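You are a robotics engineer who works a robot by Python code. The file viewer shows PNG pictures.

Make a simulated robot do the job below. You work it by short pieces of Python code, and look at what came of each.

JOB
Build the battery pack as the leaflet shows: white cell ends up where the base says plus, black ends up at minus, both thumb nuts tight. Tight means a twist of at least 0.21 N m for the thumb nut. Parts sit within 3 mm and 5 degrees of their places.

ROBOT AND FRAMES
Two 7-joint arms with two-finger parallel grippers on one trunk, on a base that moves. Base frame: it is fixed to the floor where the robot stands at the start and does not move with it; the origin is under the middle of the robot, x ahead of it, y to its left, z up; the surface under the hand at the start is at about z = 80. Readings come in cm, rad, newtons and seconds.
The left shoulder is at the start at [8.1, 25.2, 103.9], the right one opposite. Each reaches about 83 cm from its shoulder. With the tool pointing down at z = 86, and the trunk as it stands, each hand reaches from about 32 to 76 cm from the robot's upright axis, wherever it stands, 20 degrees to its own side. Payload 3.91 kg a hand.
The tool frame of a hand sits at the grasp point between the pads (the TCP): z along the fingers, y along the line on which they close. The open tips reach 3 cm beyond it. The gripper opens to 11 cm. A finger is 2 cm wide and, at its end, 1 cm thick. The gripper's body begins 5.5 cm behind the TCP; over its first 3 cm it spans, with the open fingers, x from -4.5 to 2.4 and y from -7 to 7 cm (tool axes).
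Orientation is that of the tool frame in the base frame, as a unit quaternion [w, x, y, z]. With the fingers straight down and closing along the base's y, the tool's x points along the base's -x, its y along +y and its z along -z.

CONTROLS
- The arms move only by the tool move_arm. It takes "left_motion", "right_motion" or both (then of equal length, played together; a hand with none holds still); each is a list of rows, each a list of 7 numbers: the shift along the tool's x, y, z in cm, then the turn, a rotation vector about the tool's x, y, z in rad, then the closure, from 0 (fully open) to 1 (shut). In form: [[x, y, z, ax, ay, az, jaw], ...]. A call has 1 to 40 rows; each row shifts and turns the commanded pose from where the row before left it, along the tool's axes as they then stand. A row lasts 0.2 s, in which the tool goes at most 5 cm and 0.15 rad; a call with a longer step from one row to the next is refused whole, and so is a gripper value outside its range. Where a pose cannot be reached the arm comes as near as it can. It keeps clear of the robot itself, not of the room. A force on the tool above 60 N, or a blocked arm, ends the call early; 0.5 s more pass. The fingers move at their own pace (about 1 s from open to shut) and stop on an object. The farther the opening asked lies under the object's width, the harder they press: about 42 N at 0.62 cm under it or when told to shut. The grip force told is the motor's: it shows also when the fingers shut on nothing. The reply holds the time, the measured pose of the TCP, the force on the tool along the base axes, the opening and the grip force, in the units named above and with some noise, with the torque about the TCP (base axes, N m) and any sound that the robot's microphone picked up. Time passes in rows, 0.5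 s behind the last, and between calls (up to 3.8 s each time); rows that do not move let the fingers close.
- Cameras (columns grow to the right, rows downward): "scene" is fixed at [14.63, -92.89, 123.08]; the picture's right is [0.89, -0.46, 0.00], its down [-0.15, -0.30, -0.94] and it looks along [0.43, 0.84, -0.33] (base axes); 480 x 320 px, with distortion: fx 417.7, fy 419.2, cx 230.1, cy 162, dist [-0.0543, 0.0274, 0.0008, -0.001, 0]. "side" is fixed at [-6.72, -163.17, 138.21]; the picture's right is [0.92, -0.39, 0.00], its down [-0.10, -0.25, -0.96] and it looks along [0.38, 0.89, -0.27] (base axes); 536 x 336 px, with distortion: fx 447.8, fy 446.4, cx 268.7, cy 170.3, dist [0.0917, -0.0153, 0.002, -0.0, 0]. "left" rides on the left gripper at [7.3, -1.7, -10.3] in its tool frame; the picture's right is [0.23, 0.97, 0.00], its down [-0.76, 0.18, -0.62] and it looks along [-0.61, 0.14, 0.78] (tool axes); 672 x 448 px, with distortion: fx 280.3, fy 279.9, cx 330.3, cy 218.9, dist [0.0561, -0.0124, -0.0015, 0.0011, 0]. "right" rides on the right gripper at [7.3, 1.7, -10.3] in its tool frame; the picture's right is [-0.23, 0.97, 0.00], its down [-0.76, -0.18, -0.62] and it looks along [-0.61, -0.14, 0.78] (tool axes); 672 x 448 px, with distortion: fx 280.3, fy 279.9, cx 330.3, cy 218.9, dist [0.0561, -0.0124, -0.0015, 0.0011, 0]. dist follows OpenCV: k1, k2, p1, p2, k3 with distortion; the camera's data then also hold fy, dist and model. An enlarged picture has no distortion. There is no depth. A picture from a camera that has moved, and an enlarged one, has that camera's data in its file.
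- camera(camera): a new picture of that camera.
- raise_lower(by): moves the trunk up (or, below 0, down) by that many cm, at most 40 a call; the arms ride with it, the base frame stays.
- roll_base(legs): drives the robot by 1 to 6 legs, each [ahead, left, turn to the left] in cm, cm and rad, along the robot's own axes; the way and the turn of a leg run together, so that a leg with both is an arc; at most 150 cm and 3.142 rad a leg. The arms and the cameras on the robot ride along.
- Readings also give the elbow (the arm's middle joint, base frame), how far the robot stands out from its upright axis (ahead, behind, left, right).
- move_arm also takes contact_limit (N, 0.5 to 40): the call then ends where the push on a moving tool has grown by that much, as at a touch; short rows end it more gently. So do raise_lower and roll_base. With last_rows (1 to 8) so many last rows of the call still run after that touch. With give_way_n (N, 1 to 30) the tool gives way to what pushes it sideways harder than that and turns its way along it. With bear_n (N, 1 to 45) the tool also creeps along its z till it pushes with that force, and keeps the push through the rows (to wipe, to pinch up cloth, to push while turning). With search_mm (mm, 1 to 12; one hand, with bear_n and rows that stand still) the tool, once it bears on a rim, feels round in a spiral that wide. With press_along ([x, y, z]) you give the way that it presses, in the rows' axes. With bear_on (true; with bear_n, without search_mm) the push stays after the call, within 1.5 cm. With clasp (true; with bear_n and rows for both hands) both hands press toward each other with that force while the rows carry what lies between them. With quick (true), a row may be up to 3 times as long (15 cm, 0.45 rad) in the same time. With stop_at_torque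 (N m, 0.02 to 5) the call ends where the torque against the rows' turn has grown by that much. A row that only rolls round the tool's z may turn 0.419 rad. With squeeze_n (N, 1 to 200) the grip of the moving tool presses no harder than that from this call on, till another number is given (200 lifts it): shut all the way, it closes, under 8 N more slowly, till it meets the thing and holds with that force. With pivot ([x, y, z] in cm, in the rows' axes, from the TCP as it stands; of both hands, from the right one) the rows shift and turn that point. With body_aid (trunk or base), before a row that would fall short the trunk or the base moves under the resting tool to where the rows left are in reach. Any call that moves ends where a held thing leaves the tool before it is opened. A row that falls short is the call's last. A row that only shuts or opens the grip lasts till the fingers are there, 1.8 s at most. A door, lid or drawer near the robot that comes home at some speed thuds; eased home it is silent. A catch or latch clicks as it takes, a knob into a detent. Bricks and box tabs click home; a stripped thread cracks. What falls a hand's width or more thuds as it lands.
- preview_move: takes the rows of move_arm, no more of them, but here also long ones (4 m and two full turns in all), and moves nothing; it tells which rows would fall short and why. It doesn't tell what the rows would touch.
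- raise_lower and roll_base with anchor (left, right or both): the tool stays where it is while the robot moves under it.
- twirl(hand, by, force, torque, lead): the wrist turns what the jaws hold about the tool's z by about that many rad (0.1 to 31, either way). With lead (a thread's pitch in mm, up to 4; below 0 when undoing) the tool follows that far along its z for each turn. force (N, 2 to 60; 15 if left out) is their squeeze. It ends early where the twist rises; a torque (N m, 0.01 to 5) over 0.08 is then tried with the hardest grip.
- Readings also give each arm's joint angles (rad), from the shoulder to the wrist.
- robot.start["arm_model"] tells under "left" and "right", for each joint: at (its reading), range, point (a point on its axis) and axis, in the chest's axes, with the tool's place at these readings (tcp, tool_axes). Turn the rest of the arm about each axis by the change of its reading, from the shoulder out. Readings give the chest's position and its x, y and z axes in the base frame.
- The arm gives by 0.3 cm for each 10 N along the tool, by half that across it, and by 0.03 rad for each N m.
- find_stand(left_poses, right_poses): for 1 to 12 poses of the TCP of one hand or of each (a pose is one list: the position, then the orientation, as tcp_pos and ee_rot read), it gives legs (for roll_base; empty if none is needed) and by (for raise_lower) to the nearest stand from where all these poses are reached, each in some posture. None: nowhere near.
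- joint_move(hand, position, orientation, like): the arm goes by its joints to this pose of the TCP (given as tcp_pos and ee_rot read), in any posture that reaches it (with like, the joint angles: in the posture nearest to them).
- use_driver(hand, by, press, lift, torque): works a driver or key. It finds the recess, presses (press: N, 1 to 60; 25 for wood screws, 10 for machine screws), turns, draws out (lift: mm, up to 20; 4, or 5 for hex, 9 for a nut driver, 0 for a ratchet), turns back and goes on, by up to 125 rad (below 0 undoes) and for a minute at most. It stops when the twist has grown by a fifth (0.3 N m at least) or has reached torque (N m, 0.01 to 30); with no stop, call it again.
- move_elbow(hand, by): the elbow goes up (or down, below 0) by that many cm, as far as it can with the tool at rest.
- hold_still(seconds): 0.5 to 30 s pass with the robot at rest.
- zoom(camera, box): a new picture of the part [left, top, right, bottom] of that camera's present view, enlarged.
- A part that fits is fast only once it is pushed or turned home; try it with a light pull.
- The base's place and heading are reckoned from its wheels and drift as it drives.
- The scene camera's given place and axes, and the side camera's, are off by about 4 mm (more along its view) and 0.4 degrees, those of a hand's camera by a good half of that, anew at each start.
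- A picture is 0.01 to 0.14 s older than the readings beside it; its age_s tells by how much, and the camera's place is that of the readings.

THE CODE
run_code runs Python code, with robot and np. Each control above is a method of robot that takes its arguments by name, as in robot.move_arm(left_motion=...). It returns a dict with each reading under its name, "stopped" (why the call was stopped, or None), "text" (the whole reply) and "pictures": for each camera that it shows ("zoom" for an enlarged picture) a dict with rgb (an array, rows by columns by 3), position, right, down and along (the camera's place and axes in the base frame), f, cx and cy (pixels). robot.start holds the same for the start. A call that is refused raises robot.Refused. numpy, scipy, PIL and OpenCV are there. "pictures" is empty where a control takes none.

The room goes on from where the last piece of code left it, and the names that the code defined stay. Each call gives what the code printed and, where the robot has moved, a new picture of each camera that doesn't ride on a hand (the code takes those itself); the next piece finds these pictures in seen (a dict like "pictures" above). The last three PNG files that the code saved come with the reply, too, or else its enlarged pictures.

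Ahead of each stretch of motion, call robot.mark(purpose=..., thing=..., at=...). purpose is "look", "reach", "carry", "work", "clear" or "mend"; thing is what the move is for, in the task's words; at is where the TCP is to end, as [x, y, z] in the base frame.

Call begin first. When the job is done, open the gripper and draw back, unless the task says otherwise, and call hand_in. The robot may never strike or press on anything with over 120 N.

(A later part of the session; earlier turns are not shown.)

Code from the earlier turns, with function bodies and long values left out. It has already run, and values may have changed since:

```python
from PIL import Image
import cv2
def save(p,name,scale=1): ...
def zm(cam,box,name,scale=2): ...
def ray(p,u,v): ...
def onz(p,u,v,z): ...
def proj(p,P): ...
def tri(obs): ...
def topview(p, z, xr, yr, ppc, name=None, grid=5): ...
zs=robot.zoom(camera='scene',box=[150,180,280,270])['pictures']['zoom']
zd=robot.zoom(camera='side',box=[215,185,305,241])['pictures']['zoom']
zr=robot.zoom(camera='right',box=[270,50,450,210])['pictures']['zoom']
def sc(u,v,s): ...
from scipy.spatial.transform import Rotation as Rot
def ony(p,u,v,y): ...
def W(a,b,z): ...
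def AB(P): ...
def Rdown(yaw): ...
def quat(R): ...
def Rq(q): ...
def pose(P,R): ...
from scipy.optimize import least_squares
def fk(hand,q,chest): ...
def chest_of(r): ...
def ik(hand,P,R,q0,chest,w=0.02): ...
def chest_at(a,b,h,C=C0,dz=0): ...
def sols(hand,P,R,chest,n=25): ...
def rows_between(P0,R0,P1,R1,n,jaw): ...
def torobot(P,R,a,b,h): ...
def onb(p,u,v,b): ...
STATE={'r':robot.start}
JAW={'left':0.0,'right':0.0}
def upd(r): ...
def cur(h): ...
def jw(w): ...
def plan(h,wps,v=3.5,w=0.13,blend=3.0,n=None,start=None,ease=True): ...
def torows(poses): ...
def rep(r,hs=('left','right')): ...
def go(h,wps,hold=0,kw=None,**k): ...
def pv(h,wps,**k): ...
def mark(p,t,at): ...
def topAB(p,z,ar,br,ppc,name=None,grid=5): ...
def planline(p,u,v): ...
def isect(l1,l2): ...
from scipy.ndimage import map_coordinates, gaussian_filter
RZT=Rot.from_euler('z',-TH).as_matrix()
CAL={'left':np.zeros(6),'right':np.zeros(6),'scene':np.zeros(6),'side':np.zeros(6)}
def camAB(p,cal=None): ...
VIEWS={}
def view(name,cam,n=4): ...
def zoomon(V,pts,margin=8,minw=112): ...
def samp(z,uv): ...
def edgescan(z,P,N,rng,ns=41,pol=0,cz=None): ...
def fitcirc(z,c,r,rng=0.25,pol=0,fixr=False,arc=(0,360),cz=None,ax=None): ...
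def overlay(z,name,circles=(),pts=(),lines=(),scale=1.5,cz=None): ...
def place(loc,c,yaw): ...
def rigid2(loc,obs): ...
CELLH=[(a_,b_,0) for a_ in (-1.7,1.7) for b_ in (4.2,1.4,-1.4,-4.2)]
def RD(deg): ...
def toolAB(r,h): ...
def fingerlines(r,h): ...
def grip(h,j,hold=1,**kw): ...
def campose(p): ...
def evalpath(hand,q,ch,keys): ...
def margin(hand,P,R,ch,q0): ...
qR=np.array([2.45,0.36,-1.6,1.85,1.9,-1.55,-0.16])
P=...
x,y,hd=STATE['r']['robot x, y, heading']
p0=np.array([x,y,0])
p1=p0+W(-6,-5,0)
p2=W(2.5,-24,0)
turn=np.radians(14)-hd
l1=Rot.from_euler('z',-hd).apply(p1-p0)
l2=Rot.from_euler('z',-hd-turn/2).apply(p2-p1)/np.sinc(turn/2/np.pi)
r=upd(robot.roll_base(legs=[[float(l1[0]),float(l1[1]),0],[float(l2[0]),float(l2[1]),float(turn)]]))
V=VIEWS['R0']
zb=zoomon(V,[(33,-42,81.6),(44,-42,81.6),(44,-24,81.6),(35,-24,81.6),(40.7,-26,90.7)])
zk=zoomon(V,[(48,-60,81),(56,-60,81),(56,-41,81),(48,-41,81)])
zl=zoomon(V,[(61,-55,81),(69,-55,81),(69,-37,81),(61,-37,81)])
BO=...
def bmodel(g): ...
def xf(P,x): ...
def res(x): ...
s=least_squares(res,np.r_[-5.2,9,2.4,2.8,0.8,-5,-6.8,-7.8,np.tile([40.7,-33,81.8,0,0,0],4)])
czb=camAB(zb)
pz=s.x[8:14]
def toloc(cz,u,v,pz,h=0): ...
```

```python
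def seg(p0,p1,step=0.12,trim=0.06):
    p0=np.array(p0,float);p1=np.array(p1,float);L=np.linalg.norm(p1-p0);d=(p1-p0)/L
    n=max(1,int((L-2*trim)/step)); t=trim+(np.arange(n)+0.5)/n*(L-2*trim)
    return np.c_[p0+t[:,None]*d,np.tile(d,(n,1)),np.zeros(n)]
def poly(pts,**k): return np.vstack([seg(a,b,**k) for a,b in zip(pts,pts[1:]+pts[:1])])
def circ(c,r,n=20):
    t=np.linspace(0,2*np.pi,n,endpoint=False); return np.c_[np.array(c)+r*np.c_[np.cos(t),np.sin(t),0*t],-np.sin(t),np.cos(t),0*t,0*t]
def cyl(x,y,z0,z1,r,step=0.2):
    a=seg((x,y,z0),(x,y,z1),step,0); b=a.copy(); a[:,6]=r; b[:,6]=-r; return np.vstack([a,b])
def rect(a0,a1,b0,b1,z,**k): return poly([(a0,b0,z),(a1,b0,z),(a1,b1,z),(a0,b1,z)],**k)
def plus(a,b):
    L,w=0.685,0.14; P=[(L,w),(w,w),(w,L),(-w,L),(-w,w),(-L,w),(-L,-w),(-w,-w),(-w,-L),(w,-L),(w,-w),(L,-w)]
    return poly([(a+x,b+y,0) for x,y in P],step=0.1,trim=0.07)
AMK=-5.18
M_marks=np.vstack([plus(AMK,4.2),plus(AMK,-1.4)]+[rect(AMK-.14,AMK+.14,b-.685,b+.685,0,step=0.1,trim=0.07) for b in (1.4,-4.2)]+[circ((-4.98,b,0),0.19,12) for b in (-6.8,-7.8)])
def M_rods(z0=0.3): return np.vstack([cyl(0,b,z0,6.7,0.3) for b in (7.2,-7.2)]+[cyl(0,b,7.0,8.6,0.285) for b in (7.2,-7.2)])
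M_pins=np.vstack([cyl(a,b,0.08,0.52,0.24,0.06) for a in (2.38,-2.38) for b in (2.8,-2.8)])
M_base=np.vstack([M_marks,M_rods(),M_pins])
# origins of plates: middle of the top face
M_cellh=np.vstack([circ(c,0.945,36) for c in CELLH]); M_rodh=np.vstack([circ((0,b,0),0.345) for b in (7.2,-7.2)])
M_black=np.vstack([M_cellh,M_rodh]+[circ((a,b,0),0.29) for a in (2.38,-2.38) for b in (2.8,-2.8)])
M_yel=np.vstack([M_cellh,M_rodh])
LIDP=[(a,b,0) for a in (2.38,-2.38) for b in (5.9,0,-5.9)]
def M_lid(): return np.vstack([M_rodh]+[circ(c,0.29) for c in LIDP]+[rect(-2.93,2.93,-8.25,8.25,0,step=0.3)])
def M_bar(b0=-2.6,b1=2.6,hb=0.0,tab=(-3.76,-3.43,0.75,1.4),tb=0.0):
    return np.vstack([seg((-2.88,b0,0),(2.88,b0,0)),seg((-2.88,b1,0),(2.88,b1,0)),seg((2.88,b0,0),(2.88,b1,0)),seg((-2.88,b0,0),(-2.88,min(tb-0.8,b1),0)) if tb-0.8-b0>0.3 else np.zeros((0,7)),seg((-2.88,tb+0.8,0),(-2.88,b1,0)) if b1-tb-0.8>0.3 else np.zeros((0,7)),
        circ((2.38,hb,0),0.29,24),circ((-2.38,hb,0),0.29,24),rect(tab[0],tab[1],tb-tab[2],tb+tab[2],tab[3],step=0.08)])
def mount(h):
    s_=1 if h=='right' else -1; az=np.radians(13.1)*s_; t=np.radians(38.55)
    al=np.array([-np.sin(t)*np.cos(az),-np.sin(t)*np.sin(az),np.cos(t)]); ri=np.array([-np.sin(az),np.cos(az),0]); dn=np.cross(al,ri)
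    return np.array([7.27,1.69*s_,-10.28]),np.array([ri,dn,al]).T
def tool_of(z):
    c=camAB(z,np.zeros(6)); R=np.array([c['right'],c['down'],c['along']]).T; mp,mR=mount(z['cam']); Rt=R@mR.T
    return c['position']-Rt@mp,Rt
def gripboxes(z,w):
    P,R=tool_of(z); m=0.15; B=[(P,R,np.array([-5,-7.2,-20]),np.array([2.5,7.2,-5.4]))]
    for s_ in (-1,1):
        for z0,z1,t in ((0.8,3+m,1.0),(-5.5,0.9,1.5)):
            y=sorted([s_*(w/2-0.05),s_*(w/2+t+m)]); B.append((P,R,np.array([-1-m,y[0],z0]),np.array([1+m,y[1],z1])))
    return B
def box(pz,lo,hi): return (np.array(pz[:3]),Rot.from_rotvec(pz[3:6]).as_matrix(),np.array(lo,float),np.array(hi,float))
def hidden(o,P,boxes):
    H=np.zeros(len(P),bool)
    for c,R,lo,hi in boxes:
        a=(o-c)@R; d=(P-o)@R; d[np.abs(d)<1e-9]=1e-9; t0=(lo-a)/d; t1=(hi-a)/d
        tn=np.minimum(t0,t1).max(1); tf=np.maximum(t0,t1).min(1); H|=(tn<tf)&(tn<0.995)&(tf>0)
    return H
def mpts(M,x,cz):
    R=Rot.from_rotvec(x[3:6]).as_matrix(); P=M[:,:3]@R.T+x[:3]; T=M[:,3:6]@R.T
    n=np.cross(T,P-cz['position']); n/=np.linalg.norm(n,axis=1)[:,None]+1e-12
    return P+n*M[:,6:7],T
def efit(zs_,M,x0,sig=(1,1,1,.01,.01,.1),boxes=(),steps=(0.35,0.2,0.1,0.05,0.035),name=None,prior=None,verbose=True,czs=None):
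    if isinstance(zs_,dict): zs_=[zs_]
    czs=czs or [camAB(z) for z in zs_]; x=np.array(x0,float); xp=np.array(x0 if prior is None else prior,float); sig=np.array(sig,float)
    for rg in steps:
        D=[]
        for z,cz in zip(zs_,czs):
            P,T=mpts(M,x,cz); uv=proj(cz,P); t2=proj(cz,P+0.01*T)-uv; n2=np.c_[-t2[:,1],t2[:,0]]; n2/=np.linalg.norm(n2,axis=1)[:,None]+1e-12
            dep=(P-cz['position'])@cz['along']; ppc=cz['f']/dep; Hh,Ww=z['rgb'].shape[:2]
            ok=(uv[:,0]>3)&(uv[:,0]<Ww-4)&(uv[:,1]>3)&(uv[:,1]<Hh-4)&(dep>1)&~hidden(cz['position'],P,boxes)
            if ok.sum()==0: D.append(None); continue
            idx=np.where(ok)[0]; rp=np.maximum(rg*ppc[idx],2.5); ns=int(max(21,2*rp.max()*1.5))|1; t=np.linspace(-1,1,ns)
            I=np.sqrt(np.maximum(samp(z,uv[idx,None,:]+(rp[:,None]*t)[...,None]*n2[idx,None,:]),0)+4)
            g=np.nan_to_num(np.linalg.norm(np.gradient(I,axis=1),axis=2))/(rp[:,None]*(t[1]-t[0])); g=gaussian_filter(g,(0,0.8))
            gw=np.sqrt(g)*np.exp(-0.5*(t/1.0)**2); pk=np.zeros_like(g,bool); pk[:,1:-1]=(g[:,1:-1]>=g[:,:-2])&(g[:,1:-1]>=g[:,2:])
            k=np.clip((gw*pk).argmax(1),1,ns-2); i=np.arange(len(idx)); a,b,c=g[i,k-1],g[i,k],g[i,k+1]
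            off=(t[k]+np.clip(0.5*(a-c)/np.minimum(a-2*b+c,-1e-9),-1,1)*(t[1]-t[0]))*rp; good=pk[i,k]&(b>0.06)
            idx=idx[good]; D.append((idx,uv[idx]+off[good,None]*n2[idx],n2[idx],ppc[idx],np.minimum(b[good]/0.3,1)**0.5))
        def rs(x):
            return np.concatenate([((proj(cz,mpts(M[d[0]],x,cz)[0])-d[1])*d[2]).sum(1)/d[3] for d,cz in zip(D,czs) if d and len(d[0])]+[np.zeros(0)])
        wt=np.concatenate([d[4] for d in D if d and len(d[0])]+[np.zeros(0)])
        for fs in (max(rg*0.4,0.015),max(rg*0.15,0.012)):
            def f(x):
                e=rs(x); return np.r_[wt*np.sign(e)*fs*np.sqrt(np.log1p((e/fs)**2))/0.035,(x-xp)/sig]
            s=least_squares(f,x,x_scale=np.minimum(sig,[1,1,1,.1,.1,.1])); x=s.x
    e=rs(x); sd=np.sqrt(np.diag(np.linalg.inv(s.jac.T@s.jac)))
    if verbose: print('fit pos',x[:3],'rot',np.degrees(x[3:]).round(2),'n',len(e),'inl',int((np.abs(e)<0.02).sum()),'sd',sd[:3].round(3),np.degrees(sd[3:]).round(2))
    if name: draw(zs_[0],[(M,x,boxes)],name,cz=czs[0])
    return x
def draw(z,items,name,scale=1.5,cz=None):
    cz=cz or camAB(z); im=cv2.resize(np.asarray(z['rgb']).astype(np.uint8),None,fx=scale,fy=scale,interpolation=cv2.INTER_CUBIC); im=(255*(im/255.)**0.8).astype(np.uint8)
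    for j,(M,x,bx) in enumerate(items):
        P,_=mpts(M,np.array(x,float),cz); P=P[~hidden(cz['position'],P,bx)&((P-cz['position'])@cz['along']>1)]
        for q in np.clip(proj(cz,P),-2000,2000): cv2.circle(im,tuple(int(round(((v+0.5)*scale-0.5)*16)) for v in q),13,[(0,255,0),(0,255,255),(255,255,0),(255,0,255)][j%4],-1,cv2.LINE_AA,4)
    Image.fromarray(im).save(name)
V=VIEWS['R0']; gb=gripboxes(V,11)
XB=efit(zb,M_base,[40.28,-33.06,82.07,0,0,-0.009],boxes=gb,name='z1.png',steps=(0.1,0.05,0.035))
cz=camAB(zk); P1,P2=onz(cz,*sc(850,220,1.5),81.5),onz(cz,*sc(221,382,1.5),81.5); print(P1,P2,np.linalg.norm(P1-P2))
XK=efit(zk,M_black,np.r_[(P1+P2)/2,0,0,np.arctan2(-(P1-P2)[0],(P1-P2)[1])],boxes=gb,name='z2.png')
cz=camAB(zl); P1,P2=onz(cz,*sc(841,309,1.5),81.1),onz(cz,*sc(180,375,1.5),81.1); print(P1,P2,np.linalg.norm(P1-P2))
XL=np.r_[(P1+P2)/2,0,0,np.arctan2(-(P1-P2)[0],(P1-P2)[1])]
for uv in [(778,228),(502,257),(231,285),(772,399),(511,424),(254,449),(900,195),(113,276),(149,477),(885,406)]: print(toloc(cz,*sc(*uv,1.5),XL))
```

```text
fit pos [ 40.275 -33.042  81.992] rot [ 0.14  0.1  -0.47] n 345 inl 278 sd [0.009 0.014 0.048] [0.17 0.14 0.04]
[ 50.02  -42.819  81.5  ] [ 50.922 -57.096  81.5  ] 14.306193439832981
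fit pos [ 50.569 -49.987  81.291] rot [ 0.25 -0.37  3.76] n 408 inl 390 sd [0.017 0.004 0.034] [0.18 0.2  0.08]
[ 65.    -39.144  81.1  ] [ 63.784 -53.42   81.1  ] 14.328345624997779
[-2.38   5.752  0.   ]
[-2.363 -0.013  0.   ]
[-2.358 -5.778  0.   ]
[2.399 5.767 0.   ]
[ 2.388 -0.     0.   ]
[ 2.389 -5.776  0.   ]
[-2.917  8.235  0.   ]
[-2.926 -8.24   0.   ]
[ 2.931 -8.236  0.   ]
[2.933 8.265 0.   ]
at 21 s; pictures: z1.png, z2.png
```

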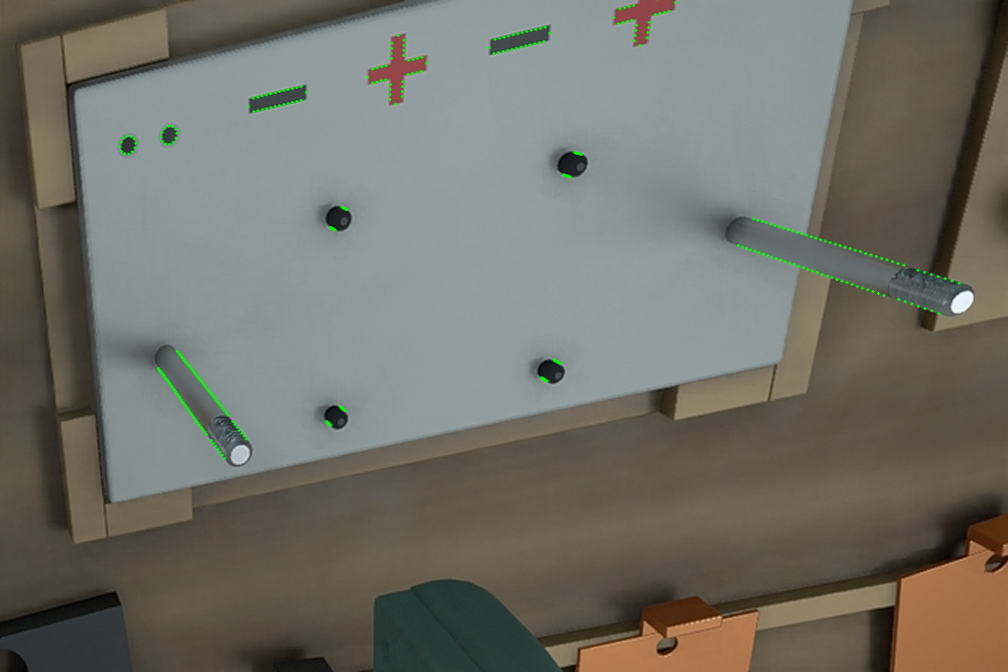

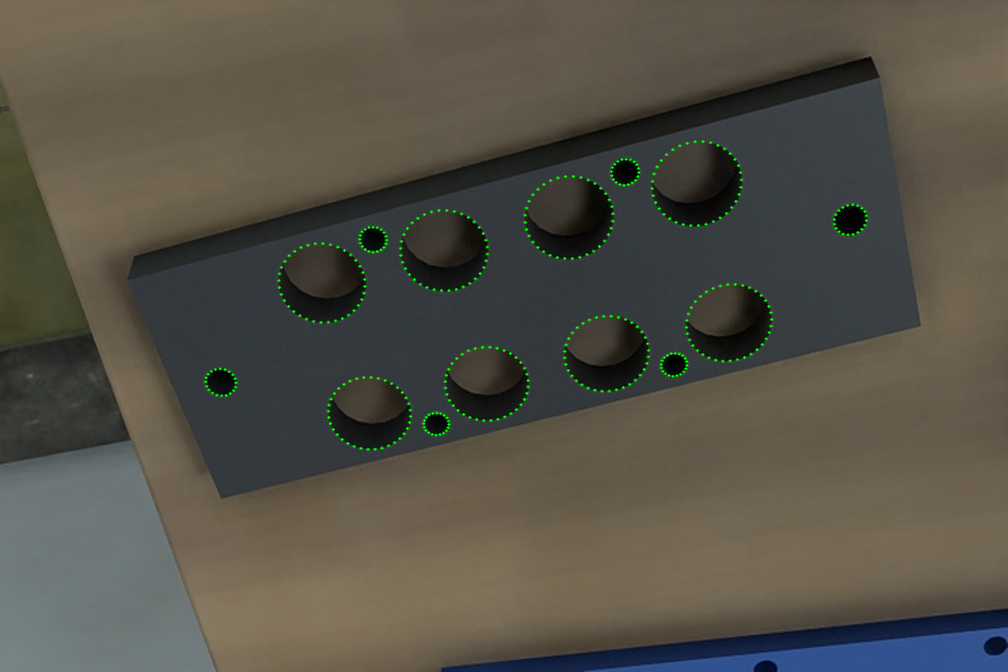

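```python
LIDP=[(a,b,0) for a in (2.38,-2.38) for b in (5.8,0,-5.8)]
XL=efit(zl,M_lid(),XL,boxes=gb,steps=(0.15,0.08,0.04))
V=VIEWS['R0']
zq=zoomon(V,[(48,-30,81),(58,-30,81),(58,-12,81),(48,-12,81)]); czq=camAB(zq); 
XB1=efit(zq,M_bar(),[53.4,-16.15,81.1,0,0,np.radians(9.1)],boxes=gb,sig=(1,1,.3,.01,.01,.1))
XB2=efit(zq,M_bar(),[53.8,-25.5,81.1,0,0,np.radians(1)],boxes=gb,sig=(1,1,.1,.01,.01,.1),steps=(0.6,0.35,0.2,0.1,0.05))
draw(zq,[(M_bar(),XB1,gb),(M_bar(),XB2,gb)],'z1.png')
ch=chest_of(STATE['r']); q0=np.array(STATE['r']['right_joint angles'])
m,q1=margin('right',W(49,-26,100),RD(91),ch,qR); print(q1,m)
for s_ in np.linspace(0,1,11):
    p,R,pts=fk('right',q0+(q1-q0)*s_,ch); print(AB(p).round(0),AB(R[:,2]).round(2),AB(pts[3]).round(0))
print(np.array(STATE['r']['chest axes']))
```

```text
fit pos [ 64.541 -46.291  80.926] rot [ 0.11 -0.36 -4.76] n 304 inl 267 sd [0.032 0.005 0.038] [0.15 0.12 0.12]
fit pos [ 53.137 -16.328  81.672] rot [ 0.89  0.27 10.08] n 186 inl 111 sd [0.086 0.114 0.15 ] [0.35 0.27 0.24]
fit pos [ 54.143 -25.336  81.091] rot [-0.23 -0.06  2.22] n 130 inl 76 sd [0.053 0.053 0.094] [0.35 0.42 0.32]
[ 2.573  0.311 -1.611  1.684  1.971 -1.613 -0.202] 0.3937854210444445
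[ 37. -49. 111.] [ 0.  0. -1.] [ 16. -71. 128.]
[ 38. -55. 112.] [ 0.09  0.18 -0.98] [ 12. -76. 123.]
[ 39. -60. 111.] [ 0.16  0.35 -0.92] [ 10. -79. 117.]
[ 40. -63. 108.] [ 0.18  0.51 -0.84] [ 11. -81. 110.]
[ 43. -62. 105.] [ 0.14  0.64 -0.76] [ 14. -82. 104.]
[ 46. -57. 102.] [ 0.06  0.71 -0.7 ] [ 20. -81. 100.]
[ 49. -51. 101.] [-0.06  0.72 -0.69] [ 26. -78.  99.]
[ 50. -43. 101.] [-0.16  0.65 -0.75] [ 33. -74. 101.]
[ 50. -36. 101.] [-0.2   0.49 -0.85] [ 38. -68. 105.]
[ 49. -30. 101.] [-0.15  0.27 -0.95] [ 40. -62. 110.]
[ 49. -26. 100.] [ 0. -0. -1.] [ 41. -56. 117.]
[[ 0.808  0.198 -0.556]
 [-0.237  0.972  0.001]
 [ 0.54   0.131  0.832]]
at 21 s; pictures: z1.png
```

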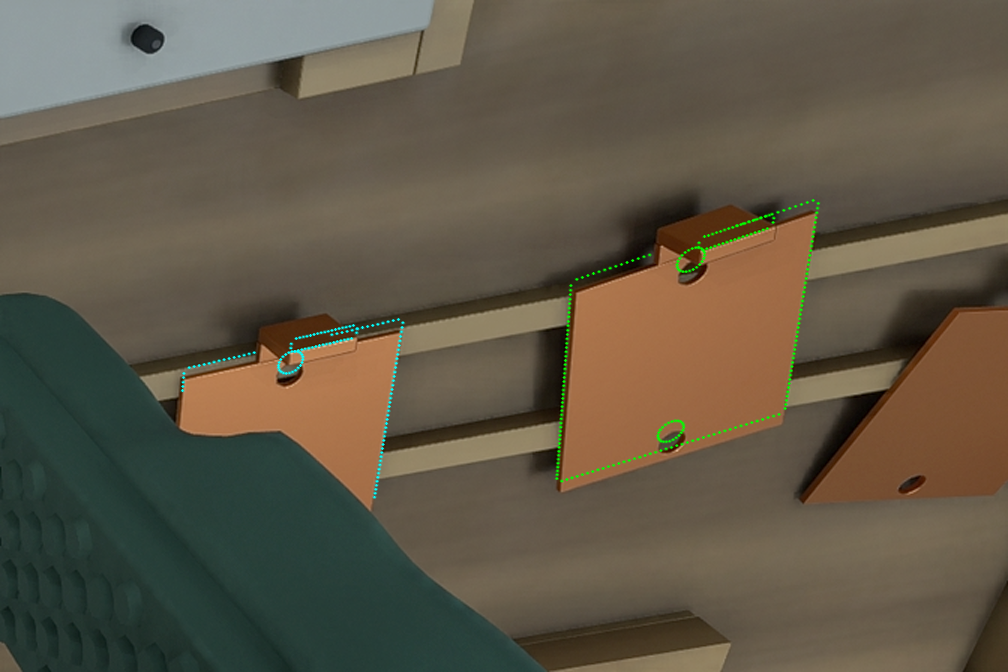

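```python
def coarse(z,M,x0,boxes=(),r=0.8,st=0.06,yr=3,ys=1.0,cz=None):
    cz=cz or camAB(z); x0=np.array(x0,float); P,T=mpts(M,x0,cz); ok=~hidden(cz['position'],P,boxes); M=M[ok]
    if len(M)>160: M=M[::len(M)//160+1]
    ppc=cz['f']/((x0[:3]-cz['position'])@cz['along']); sg=max(0.8,0.6*st*ppc)
    I=np.sqrt(np.asarray(z['rgb']).astype(float)+4); gx=np.stack([gaussian_filter(I[...,i],sg,order=(0,1)) for i in range(3)],-1); gy=np.stack([gaussian_filter(I[...,i],sg,order=(1,0)) for i in range(3)],-1)
    Hh,Ww=I.shape[:2]; g=np.arange(-r,r+1e-6,st); D=np.array([(a,b,0) for a in g for b in g]); best=(-1,None)
    for dy in np.arange(-yr,yr+1e-6,ys):
        x=x0.copy(); x[3:]=(Rot.from_euler('z',np.radians(dy))*Rot.from_rotvec(x0[3:])).as_rotvec(); P,T=mpts(M,x,cz)
        t2=proj(cz,P+0.01*T)-proj(cz,P); n2=np.c_[-t2[:,1],t2[:,0]]; n2/=np.linalg.norm(n2,axis=1)[:,None]+1e-12
        uv=np.rint(proj(cz,(D[:,None,:]+P[None]).reshape(-1,3))).astype(int).reshape(len(D),len(P),2)
        ins=(uv[...,0]>=0)&(uv[...,0]<Ww)&(uv[...,1]>=0)&(uv[...,1]<Hh); u=np.clip(uv[...,0],0,Ww-1); v=np.clip(uv[...,1],0,Hh-1)
        sc_=(np.sqrt(np.linalg.norm(gx[v,u]*n2[None,:,0:1]+gy[v,u]*n2[None,:,1:2],axis=2))*ins).sum(1); k=sc_.argmax()
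        if sc_[k]>best[0]: x[:3]+=D[k]; best=(sc_[k],x)
    return best[1]
FINE=(0.12,0.07,0.04,0.03)
XB1=efit(zq,M_bar(),coarse(zq,M_bar(),[53.4,-16.15,81.1,0,0,np.radians(9.1)],gb),boxes=gb,sig=(1,1,.3,.01,.01,.1),steps=FINE)
XB2=efit(zq,M_bar(),coarse(zq,M_bar(),[54.3,-25.5,81.1,0,0,np.radians(1)],gb),boxes=gb,sig=(1,1,.1,.01,.01,.1),steps=FINE)
draw(zq,[(M_bar(),XB1,gb),(M_bar(),XB2,gb)],'z1.png')
cz=camAB(VIEWS['R0']); print(onz(cz,*sc(97,145,1.5),0),onz(cz,*sc(217,303,1.5),0),onz(cz,*sc(35,520,1.5),75))
```

```text
fit pos [ 53.712 -15.888  81.253] rot [-0.01 -0.42  9.58] n 250 inl 227 sd [0.052 0.066 0.087] [0.19 0.14 0.13]
fit pos [ 54.473 -25.343  81.097] rot [ 0.05 -0.14  1.76] n 131 inl 108 sd [0.052 0.053 0.093] [0.28 0.3  0.23]
[  41.302 -157.628    0.   ] [  93.251 -159.096    0.   ] [  95.789 -158.787   75.   ]
at 21 s; pictures: z1.png
```

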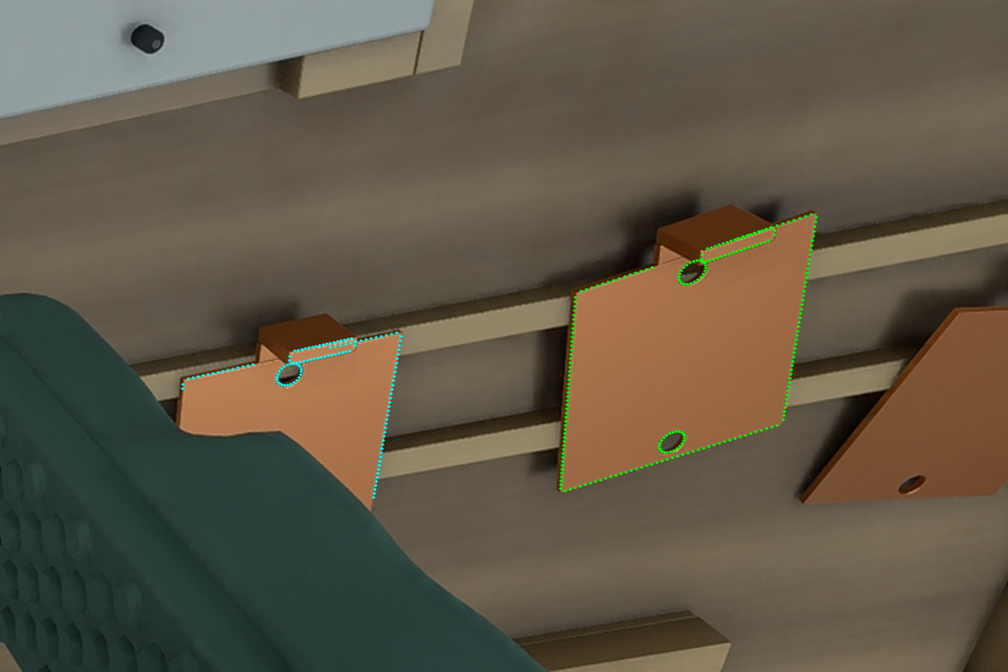

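```python
Pt=W(50.8,-25.5,96); Rt=RD(91.8)
m,q1=margin('right',Pt,Rt,chest_of(STATE['r']),qR); print(q1,m)
mark('reach','wide copper bar',W(50.8,-25.5,84.7))
r=upd(robot.joint_move(hand='right',position=[float(x) for x in Pt],orientation=quat(Rt),like=[float(x) for x in q1])); rep(r)
CMD={'right':(Pt,Rt)}
V=view('R1','right',1); save(V,'z1.png',1.5); P,R=tool_of(V); print(P,np.degrees(Rot.from_matrix(R@(RZT@Rt).T).as_rotvec()))
```

```text
[ 2.472  0.294 -1.616  1.657  1.872 -1.592 -0.23 ] 0.4
Traceback (most recent call last):
  File "code39", line 5, in <module>
    r=upd(robot.joint_move(hand='right',position=[float(x) for x in Pt],orientation=quat(Rt),like=[float(x) for x in q1])); rep(r)
          ~~~~~~~~~~~~~~~~^^^^^^^^^^^^^^^^^^^^^^^^^^^^^^^^^^^^^^^^^^^^^^^^^^^^^^^^^^^^^^^^^^^^^^^^^^^^^^^^^^^^^^^^^^^^^^^
Refused: it found no way there; nothing moved
at 21 s; pictures: scene, side
```

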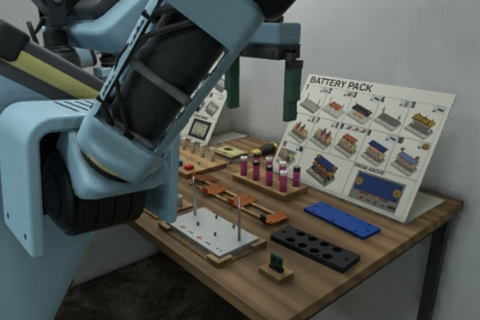

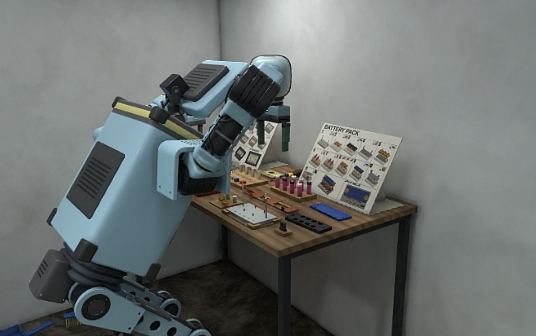

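```python
for yaw in (91.8,-88.2,0):
    print(yaw,robot.find_stand(right_poses=[pose(Pt,RD(yaw)),pose(W(50.8,-25.5,84.7),RD(yaw)),pose(W(36.7,-35.9,85.7),RD(yaw))])['text'].replace('\n',' '))
    pv('right',[(Pt,RD(yaw),None),(W(50.8,-25.5,84.7),None,None)],v=5,w=0.15)
pv('right',[(W(45,-70,100),RD(60),None),(W(50,-50,97),RD(90),None),(Pt,RD(91.8),None),(W(50.8,-25.5,84.7),None,None)],v=5,w=0.15)
```

```text
91.8 legs: [] by: 0.0
15 right hand would fall short: row 8, 9, 10, 11, 12 (row 8: joint 2 at its end (1 is at the shoulder); short by 1.9 cm and 0.087 rad; another posture of the arm reaches the last pose; with body_aid the robot looks for a place from which the rows are in reach)
-88.2 legs: [] by: 0.0
15 right hand would fall short: row 8, 9, 10, 11, 12 (row 8: joint 2 at its end (1 is at the shoulder); short by 2.0 cm and 0.087 rad; another posture of the arm reaches the last pose; with body_aid the robot looks for a place from which the rows are in reach)
0 legs: [] by: 0.0
10 right hand would fall short: row 5, 6, 7 (row 5: joint 2 at its end (1 is at the shoulder); short by 3.2 cm and 0.0 rad; another posture of the arm reaches the last pose; with body_aid the robot looks for a place from which the rows are in reach)
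20 right hand would fall short: row 15, 16, 17 (row 15: joint 2 at its end (1 is at the shoulder); short by 1.4 cm and 0.0 rad; another posture of the arm reaches the last pose; with body_aid the robot looks for a place from which the rows are in reach)
at 21 s; pictures: scene, side
```

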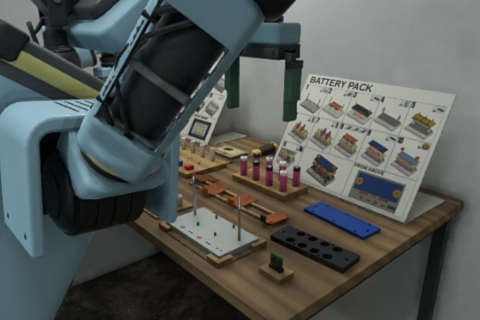

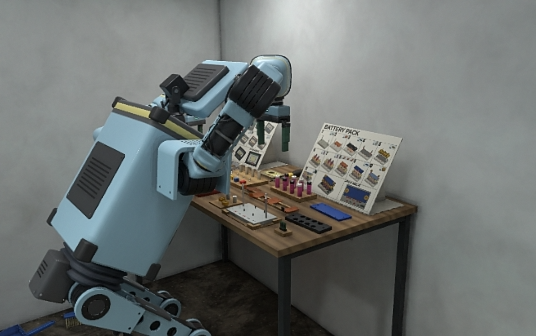

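```python
ch=chest_of(STATE['r']); q0=np.array(STATE['r']['right_joint angles']); P0=fk('right',q0,ch)[0]
for tg,yw in [((50.8,-25.5,96),92),((50,-35,100),80),((50,-40,102),70),((50,-45,104),60),((48,-50,105),50),((48,-58,105),50)]:
    m,q1=margin('right',W(*tg),RD(yw),ch,qR); ss=np.linspace(0,1,21); Ps=np.array([fk('right',q0+(q1-q0)*s_,ch)[0] for s_ in ss])
    print(tg,q1.round(2),round(m,2),np.linalg.norm(Ps-(P0+ss[:,None]*(W(*tg)-P0)),axis=1).max().round(1),(Ps[:,2].min()-tg[2]).round(1))
```

```text
(50.8, -25.5, 96) [ 2.47  0.29 -1.62  1.66  1.87 -1.59 -0.23] 0.4 22.8 -0.0
(50, -35, 100) [ 2.59  0.55 -1.65  1.81  1.96 -1.64 -0.13] 0.37 19.3 -0.1
(50, -40, 102) [ 2.63  0.68 -1.65  1.83  1.98 -1.69 -0.05] 0.31 18.2 -0.9
(50, -45, 104) [ 2.67  0.79 -1.64  1.82  2.   -1.76  0.02] 0.24 17.4 -2.0
(48, -50, 105) [ 2.7   0.93 -1.62  1.88  2.   -1.83  0.14] 0.17 16.1 -2.4
(48, -58, 105) [ 2.71  1.1  -1.63  1.84  1.94 -1.91 -0.06] 0.09 15.3 -2.7
at 21 s; pictures: none, as the robot has not moved
```

```python
mark('reach','wide copper bar',W(50.8,-25.5,84.7))
done=False
for tg,yw in [((50,-40,102),70),((50,-45,104),60),((48,-50,105),50)]:
    Pt=W(*tg); Rt=RD(yw); m,q1=margin('right',Pt,Rt,ch,qR)
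    try:
        r=upd(robot.joint_move(hand='right',position=[float(x) for x in Pt],orientation=quat(Rt),like=[float(x) for x in q1])); rep(r); done=True; break
    except robot.Refused as e: print(tg,e)
if done:
    CMD={'right':(Pt,Rt)}
    V=view('R1','right',1); save(V,'z1.png',1.5); P,R=tool_of(V); print(P,np.degrees(Rot.from_matrix(R@(RZT@Rt).T).as_rotvec()))
```

```text
t=26.3 stopped=None
 left ab=[52.859 34.647 97.04 ] yaw=103.66 tilt(a,b)=[ 0.08 -0.24] F=[-0.9  0.5 -0.7] M=[0.01 0.01 0.  ] open=5.88 grip=42.1 elbow=[ 23.3  32.5 107.5] q=[ 2.4   1.23 -1.53  1.27 -1.57  1.86 -1.3 ]
 right ab=[ 49.969 -39.883 102.01 ] yaw=69.78 tilt(a,b)=[ 0.16 -0.05] F=[-0.7 -1.5 -0.5] M=[ 0.01 -0.01  0.02] open=11.01 grip=0.1 elbow=[ 36.4 -66.8 115. ] q=[ 2.57  0.69 -1.57  1.83  1.95 -1.74 -0.03] 
 
[ 50.124 -39.707 102.061] [ 0.047 -0.086 -0.12 ]
at 26 s; pictures: scene, side, z1.png
```

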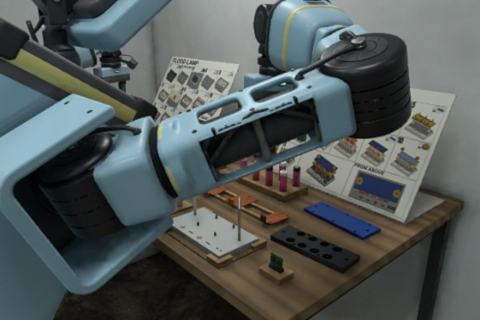

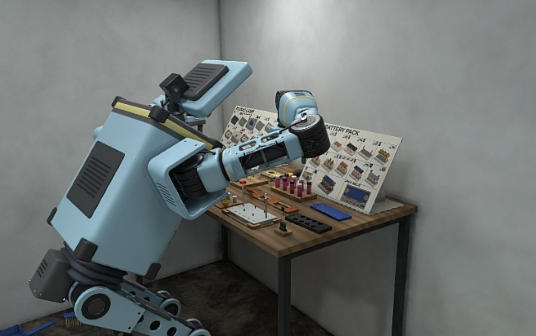

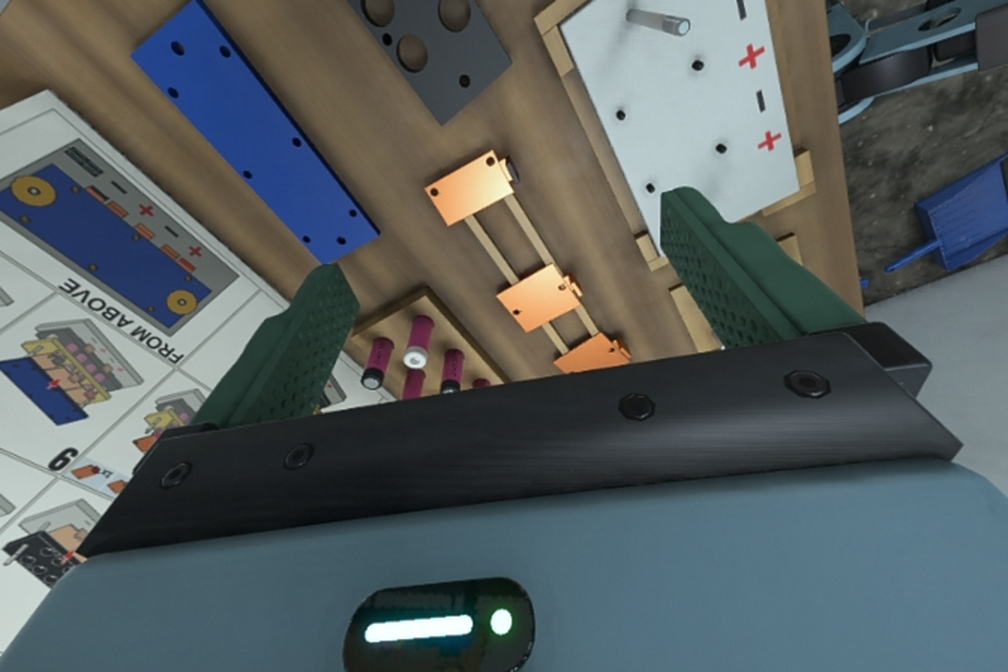

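```python
import inspect
def efit(zs_,M,x0,sig=(1,1,1,.01,.01,.1),boxes=(),steps=(0.12,0.07,0.04,0.03),name=None,prior=None,verbose=True,czs=None,log=None):
    if isinstance(zs_,dict): zs_=[zs_]
    czs=czs or [camAB(z) for z in zs_]; x=np.array(x0,float); xp=np.array(x0 if prior is None else prior,float); sig=np.array(sig,float)
    for rg in steps:
        D=[]
        for z,cz in zip(zs_,czs):
            P,T=mpts(M,x,cz); uv=proj(cz,P); t2=proj(cz,P+0.01*T)-uv; n2=np.c_[-t2[:,1],t2[:,0]]; n2/=np.linalg.norm(n2,axis=1)[:,None]+1e-12
            dep=(P-cz['position'])@cz['along']; ppc=cz['f']/dep; Hh,Ww=z['rgb'].shape[:2]
            ok=(uv[:,0]>3)&(uv[:,0]<Ww-4)&(uv[:,1]>3)&(uv[:,1]<Hh-4)&(dep>1)&~hidden(cz['position'],P,boxes)
            if ok.sum()==0: D.append(None); continue
            idx=np.where(ok)[0]; rp=np.maximum(rg*ppc[idx],2.5); ns=int(max(21,2*rp.max()*1.5))|1; t=np.linspace(-1,1,ns)
            I=np.sqrt(np.maximum(samp(z,uv[idx,None,:]+(rp[:,None]*t)[...,None]*n2[idx,None,:]),0)+4)
            g=np.nan_to_num(np.linalg.norm(np.gradient(I,axis=1),axis=2))/(rp[:,None]*(t[1]-t[0])); g=gaussian_filter(g,(0,0.8))
            gw=np.sqrt(g)*np.exp(-0.5*(t/1.0)**2); pk=np.zeros_like(g,bool); pk[:,1:-1]=(g[:,1:-1]>=g[:,:-2])&(g[:,1:-1]>=g[:,2:])
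            k=np.clip((gw*pk).argmax(1),1,ns-2); i=np.arange(len(idx)); a,b,c=g[i,k-1],g[i,k],g[i,k+1]
            off=(t[k]+np.clip(0.5*(a-c)/np.minimum(a-2*b+c,-1e-9),-1,1)*(t[1]-t[0]))*rp; good=pk[i,k]&(b>0.06)
            idx=idx[good]; D.append((idx,uv[idx]+off[good,None]*n2[idx],n2[idx],ppc[idx],np.minimum(b[good]/0.3,1)**0.5))
        def rs(x):
            return np.concatenate([((proj(cz,mpts(M[d[0]],x,cz)[0])-d[1])*d[2]).sum(1)/d[3] for d,cz in zip(D,czs) if d and len(d[0])]+[np.zeros(0)])
        wt=np.concatenate([d[4] for d in D if d and len(d[0])]+[np.zeros(0)])
        for fs in (max(rg*0.4,0.015),max(rg*0.15,0.012)):
            def f(x):
                e=rs(x); return np.r_[wt*np.sign(e)*fs*np.sqrt(np.log1p((e/fs)**2))/0.035,(x-xp)/sig]
            s=least_squares(f,x,x_scale=np.minimum(sig,[1,1,1,.1,.1,.1])); x=s.x
    e=rs(x); cov=np.linalg.inv(s.jac.T@s.jac); sd=np.sqrt(np.diag(cov))
    if verbose: print(log or '','fit pos',x[:3],'rot',np.degrees(x[3:]).round(2),'n',len(e),'inl',int((np.abs(e)<0.02).sum()),'sd',sd[:3].round(3),np.degrees(sd[3:]).round(2))
    if log:
        z=zs_[0]; OBS[(z['name'],log)]=dict(z={k:z[k] for k in ('position','right','down','along','cam','f','cx','cy')},cz={k:czs[0][k] for k in ('position','right','down','along')},x=x.copy(),cov=cov)
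    if name: draw(zs_[0],[(M,x,boxes)],name,cz=czs[0])
    return x
OBS={}; OBJ={}
def cR(c): return np.array([c['right'],c['down'],c['along']]).T
def bundle(verbose=True,extra=None):
    vs=sorted({k[0] for k in OBS}); os_=sorted({k[1] for k in OBS}); 
    x0=np.r_[CAL['right'],CAL['left'],np.zeros(6*len(vs)),np.concatenate([[o['x'][i] for i in (0,1,2,5)] for n in os_ for o in [next(v for k,v in OBS.items() if k[1]==n)]])]
    Ls={k:np.linalg.cholesky(np.linalg.inv(o['cov']+np.diag([.01,.01,.02,.002,.002,.001])**2)).T for k,o in OBS.items()}
    base={k:camAB(o['z'],np.zeros(6)) for k,o in OBS.items()}
    def f(x):
        out=[x[:3]/0.2,x[3:6]/0.005,x[6:9]/0.2,x[9:12]/0.005,(x[12:12+6*len(vs)].reshape(-1,6)/[.08,.08,.08,.0012,.0012,.0012]).ravel()]
        for k,o in OBS.items():
            c=(x[:6] if o['z']['cam']=='right' else x[6:12])+x[12+6*vs.index(k[0]):][:6]; R0=cR(base[k]); pt=base[k]['position']+R0@c[:3]; Rt=R0@Rot.from_rotvec(c[3:]).as_matrix()
            ob=x[12+6*len(vs)+4*os_.index(k[1]):][:4]; A=cR(o['cz'])@Rt.T
            pp=o['cz']['position']+A@(ob[:3]-pt); rr=Rot.from_matrix(A@Rot.from_euler('z',ob[3]).as_matrix()).as_rotvec()
            out.append(Ls[k]@(np.r_[pp,rr]-o['x']))
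        for h,i in (('right',0),('left',6)):
            for J,y in FCON.get(h,[]): out.append(J@x[i:i+6]-y)
        return np.concatenate(out)
    s=least_squares(f,x0,loss='soft_l1',f_scale=2,x_scale='jac'); x=s.x; sd=np.sqrt(np.diag(np.linalg.inv(s.jac.T@s.jac)))
    CAL['right']=x[:6].copy(); CAL['left']=x[6:12].copy()
    for i,n in enumerate(os_): ob=x[12+6*len(vs)+4*i:][:4]; OBJ[n]=np.r_[ob[:3],0,0,ob[3]]
    if verbose:
        print('CAL right',x[:3],np.degrees(x[3:6]).round(2),'sd',sd[:3],np.degrees(sd[3:6]).round(2)); print('CAL left',x[6:9],np.degrees(x[9:12]).round(2),'sd',sd[6:9],np.degrees(sd[9:12]).round(2),'rms',np.sqrt(2*s.cost/len(s.fun)).round(2))
        for n in os_: print('  ',n,OBJ[n][:3],np.degrees(OBJ[n][5]).round(2))
        if verbose>1:
            for i,n in enumerate(vs): print('  view',n,x[12+6*i:][:3],np.degrees(x[12+6*i:][3:6]).round(2))
FCON={}
S2=(1,1,1,.02,.02,.1)
XB=efit(zb,M_base,XB,S2,gb,log='base'); XK=efit(zk,M_black,XK,S2,gb,log='black'); XL=efit(zl,M_lid(),XL,S2,gb,log='lid'); XB1=efit(zq,M_bar(),XB1,S2,gb,log='bar1')
def measure(V,n,M,x0,w,boxes=(),sig=S2,r=0.6,log=True,name=None,yr=2,pts=None,margin=10):
    bx=gripboxes(V,w)+list(boxes); c=camAB(V); P,_=mpts(M,np.array(x0,float),c); uv=proj(c,P)
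    ok=~hidden(c['position'],P,bx)&(uv[:,0]>0)&(uv[:,0]<671)&(uv[:,1]>0)&(uv[:,1]<447)&((P-c['position'])@c['along']>1)
    z=zoomon(V,P[ok] if pts is None else pts,margin=margin)
    x=coarse(z,M,x0,bx,r=r,yr=yr) if r else x0
    x=efit(z,M,x,sig,bx,log=n if log else None,name=name,prior=x0); LASTZ[n]=z; return x
LASTZ={}
V=VIEWS['R1']
measure(V,'base',M_base,XB,11,name='z1.png'); measure(V,'lid',M_lid(),XL,11); measure(V,'black',M_black,XK,11); XB2=measure(V,'bar2',M_bar(),XB2,11,name='z2.png')
bundle(2)
zn=zoomon(V,[(49,-39,81),(58,-39,81),(58,-33,81),(49,-33,81)]); save(zn,'z3.png',1.5)
```

```text
base fit pos [ 40.276 -33.041  81.988] rot [ 0.15  0.1  -0.47] n 345 inl 278 sd [0.009 0.014 0.05 ] [0.17 0.15 0.04]
black fit pos [ 50.569 -49.987  81.29 ] rot [ 0.29 -0.44  3.78] n 408 inl 388 sd [0.018 0.004 0.034] [0.19 0.21 0.08]
lid fit pos [ 64.547 -46.291  80.919] rot [ 0.11 -0.38 -4.75] n 304 inl 266 sd [0.032 0.005 0.038] [0.15 0.12 0.12]
bar1 fit pos [ 53.703 -15.899  81.267] rot [-0.05 -0.42  9.56] n 250 inl 228 sd [0.056 0.071 0.094] [0.21 0.15 0.13]
base fit pos [ 40.514 -33.336  82.071] rot [-0.23 -0.34 -0.39] n 253 inl 215 sd [0.013 0.017 0.054] [0.22 0.3  0.06]
lid fit pos [ 64.708 -46.645  80.856] rot [ 0.03 -0.55 -4.87] n 305 inl 231 sd [0.017 0.006 0.028] [0.19 0.16 0.11]
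black fit pos [ 50.725 -50.288  81.287] rot [ 0.23 -0.48  3.54] n 122 inl 103 sd [0.017 0.006 0.098] [0.88 1.02 0.17]
bar2 fit pos [ 54.682 -25.704  81.092] rot [-0.34 -0.13  1.31] n 250 inl 230 sd [0.016 0.037 0.057] [0.2  0.23 0.13]
CAL right [0.116 0.176 0.136] [ 0.1  -0.09  0.03] sd [0.102 0.167 0.186] [0.08 0.19 0.23]
CAL left [-0. -0.  0.] [-0.  0. -0.] sd [0.2 0.2 0.2] [0.29 0.29 0.29] rms 0.66
   bar1 [ 53.92  -15.996  81.201] 9.47
   bar2 [ 54.672 -25.448  81.022] 1.33
   base [ 40.474 -33.078  81.965] -0.57
   black [ 50.705 -50.052  81.273] 3.56
   lid [ 64.667 -46.404  80.868] -4.91
  view R0 [-0.015  0.034  0.005] [ 0.04 -0.09  0.01]
  view R1 [ 0.034 -0.007  0.015] [-0.03  0.08 -0.01]
at 26 s; pictures: z1.png, z2.png, z3.png
```

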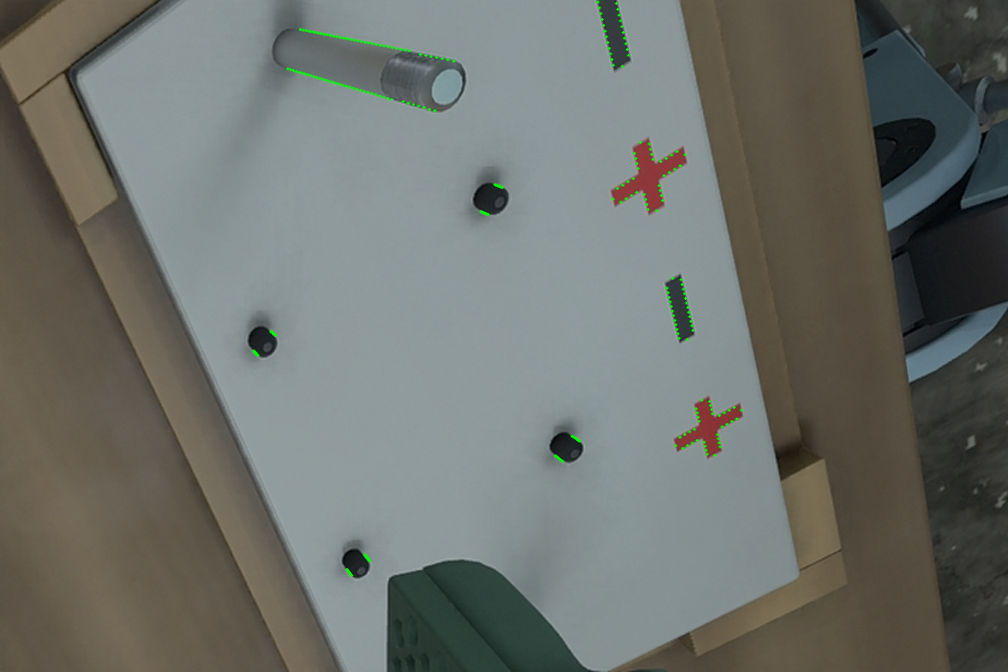

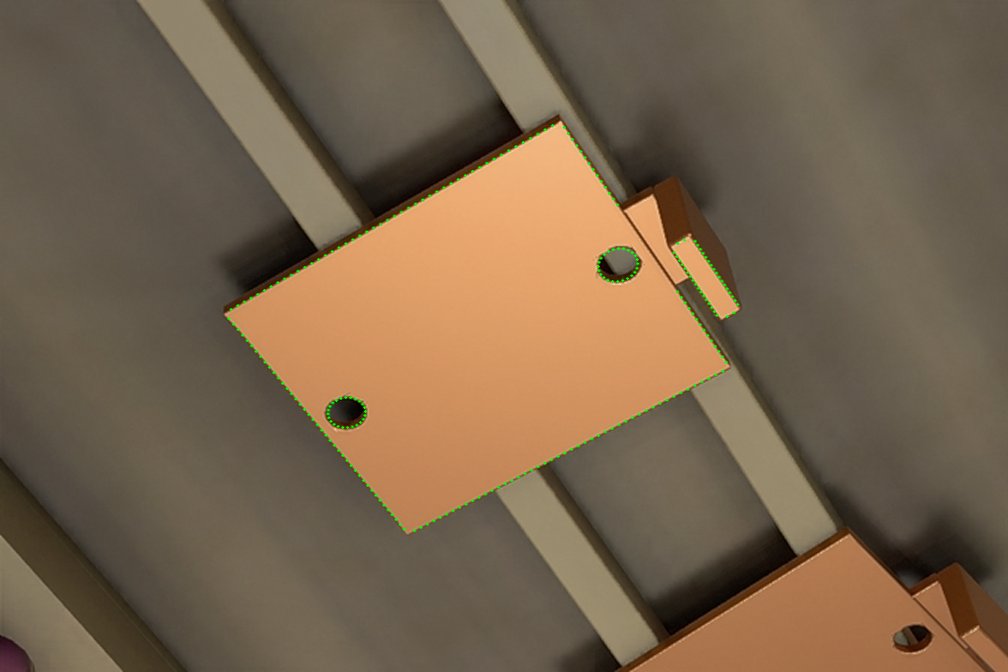

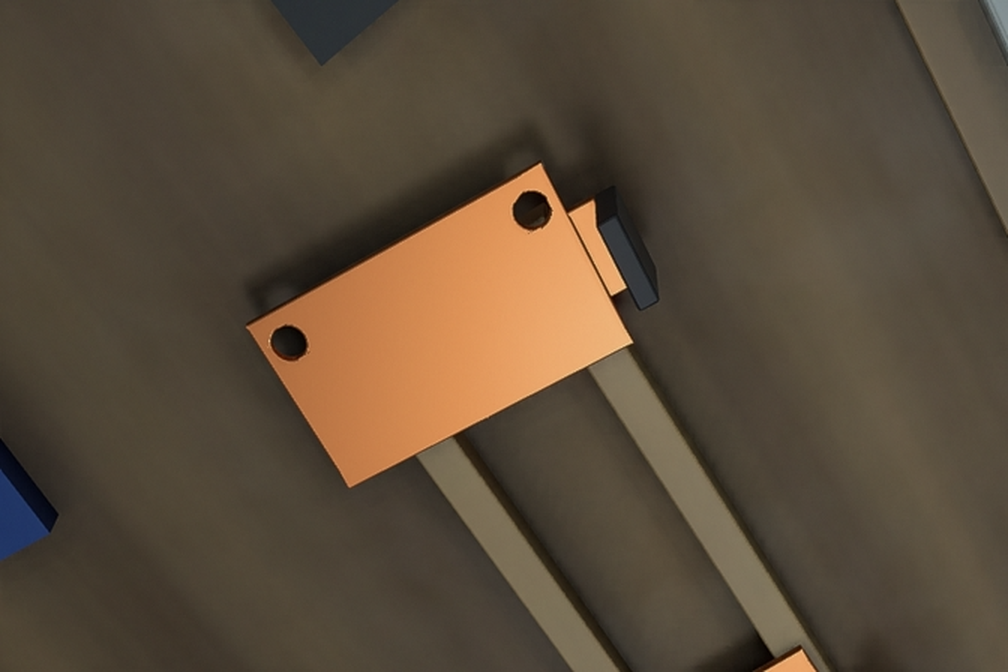

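```python
def RT(deg): return Rdown(np.radians(deg))
CT={'right':(AB(CMD['right'][0]),RZT@CMD['right'][1])}
def sync(h):
    P,R=toolAB(STATE['r'],h); U,_,Vt=np.linalg.svd(R); R=U@Vt
    p=dict(robot.camera(camera=h)['pictures'][h]); p['cam']=h; P2,R2=tool_of(p)
    CT[h]=((P+P2)/2,Rot.from_matrix([R,R2]).mean().as_matrix())
sync('left'); print(CT['left'])
def mv(h=None,wps=None,hold=0,kw=None,dry=False,both=None,pre=None,post=None,**k):
    jobs=both or {h:wps}
    ps={hh:plan(hh,w_,start=CT[hh],**k) for hh,w_ in jobs.items()}
    n=max(len(p) for p in ps.values())-1
    if both: ps={hh:plan(hh,w_,start=CT[hh],n=n,**k) for hh,w_ in jobs.items()}
    rows={hh:torows(p) for hh,p in ps.items()}
    for hh in rows:
        rows[hh]+=[[0,0,0,0,0,0,rows[hh][-1][6]]]*hold
        if post is not None: rows[hh]+=[[0,0,0,0,0,0,post]]
    args={hh+'_motion':rw for hh,rw in rows.items()}
    if dry: print(n,robot.preview_move(**args)['text']); return
    r=upd(robot.move_arm(**args,**(kw or {})))
    for hh in rows:
        JAW[hh]=rows[hh][-1][6]; CT[hh]=ps[hh][-1][:2]
        if r['stopped']: sync(hh)
    rep(r,tuple(rows)); return r
def tabpose(x,tb=0.0,h=0.5,ta=-3.595):
    R=Rot.from_rotvec(x[3:6]).as_matrix(); return x[:3]+R@np.array([ta,tb,h+3.0]),R@RT(90)
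P,R=tabpose(OBJ['bar2']); print(P)
wp=[(P+[0,0,6.5],R,jw(2.2)),(P+[0,0,2.5],None,None)]
mv('right',wp,dry=True)
mark('reach','wide copper bar',W(*P))
r=mv('right',wp)
V=view('R2','right',1); save(V,'z3.png',1.5); print(tool_of(V)[0],CT['right'][0])
x=measure(V,'bar2',M_bar(),OBJ['bar2'],2.2,name='z1.png')
L=fingerlines({'right_tcp_pos':W(*tool_of(V)[0]),'right_ee_rot':quat(RZT.T@tool_of(V)[1]),'right_opening':r['right_opening']},'right')
zA=zoomon(V,np.vstack(L)); overlay(zA,'z2.png',lines=L)
```

```text
(array([52.925, 34.62 , 97.023]), array([[ 0.238, -0.971,  0.002],
       [-0.971, -0.238, -0.003],
       [ 0.003, -0.001, -1.   ]]))
[ 51.078 -25.532  84.522]
8 every row is in reach
t=28.3 stopped=None
 right ab=[ 50.961 -25.497  87.   ] yaw=91.38 tilt(a,b)=[0.25 0.06] F=[ 0.  -0.3 -0.6] M=[ 0.01 -0.   -0.05] open=2.24 grip=0.0 elbow=[ 43.  -54.8 108.6] q=[ 2.33  0.31 -1.69  1.72  1.71 -1.48 -0.19] 
 right joints allow a turn about the tool's z of: [3.491, -2.793]
[ 51.219 -25.309  87.241] [ 51.078 -25.532  87.022]
bar2 fit pos [ 54.826 -25.66   81.127] rot [-0.6   0.08  1.12] n 214 inl 186 sd [0.012 0.014 0.038] [0.3  0.3  0.13]
at 28 s; pictures: scene, side, z3.png, z1.png, z2.png
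```

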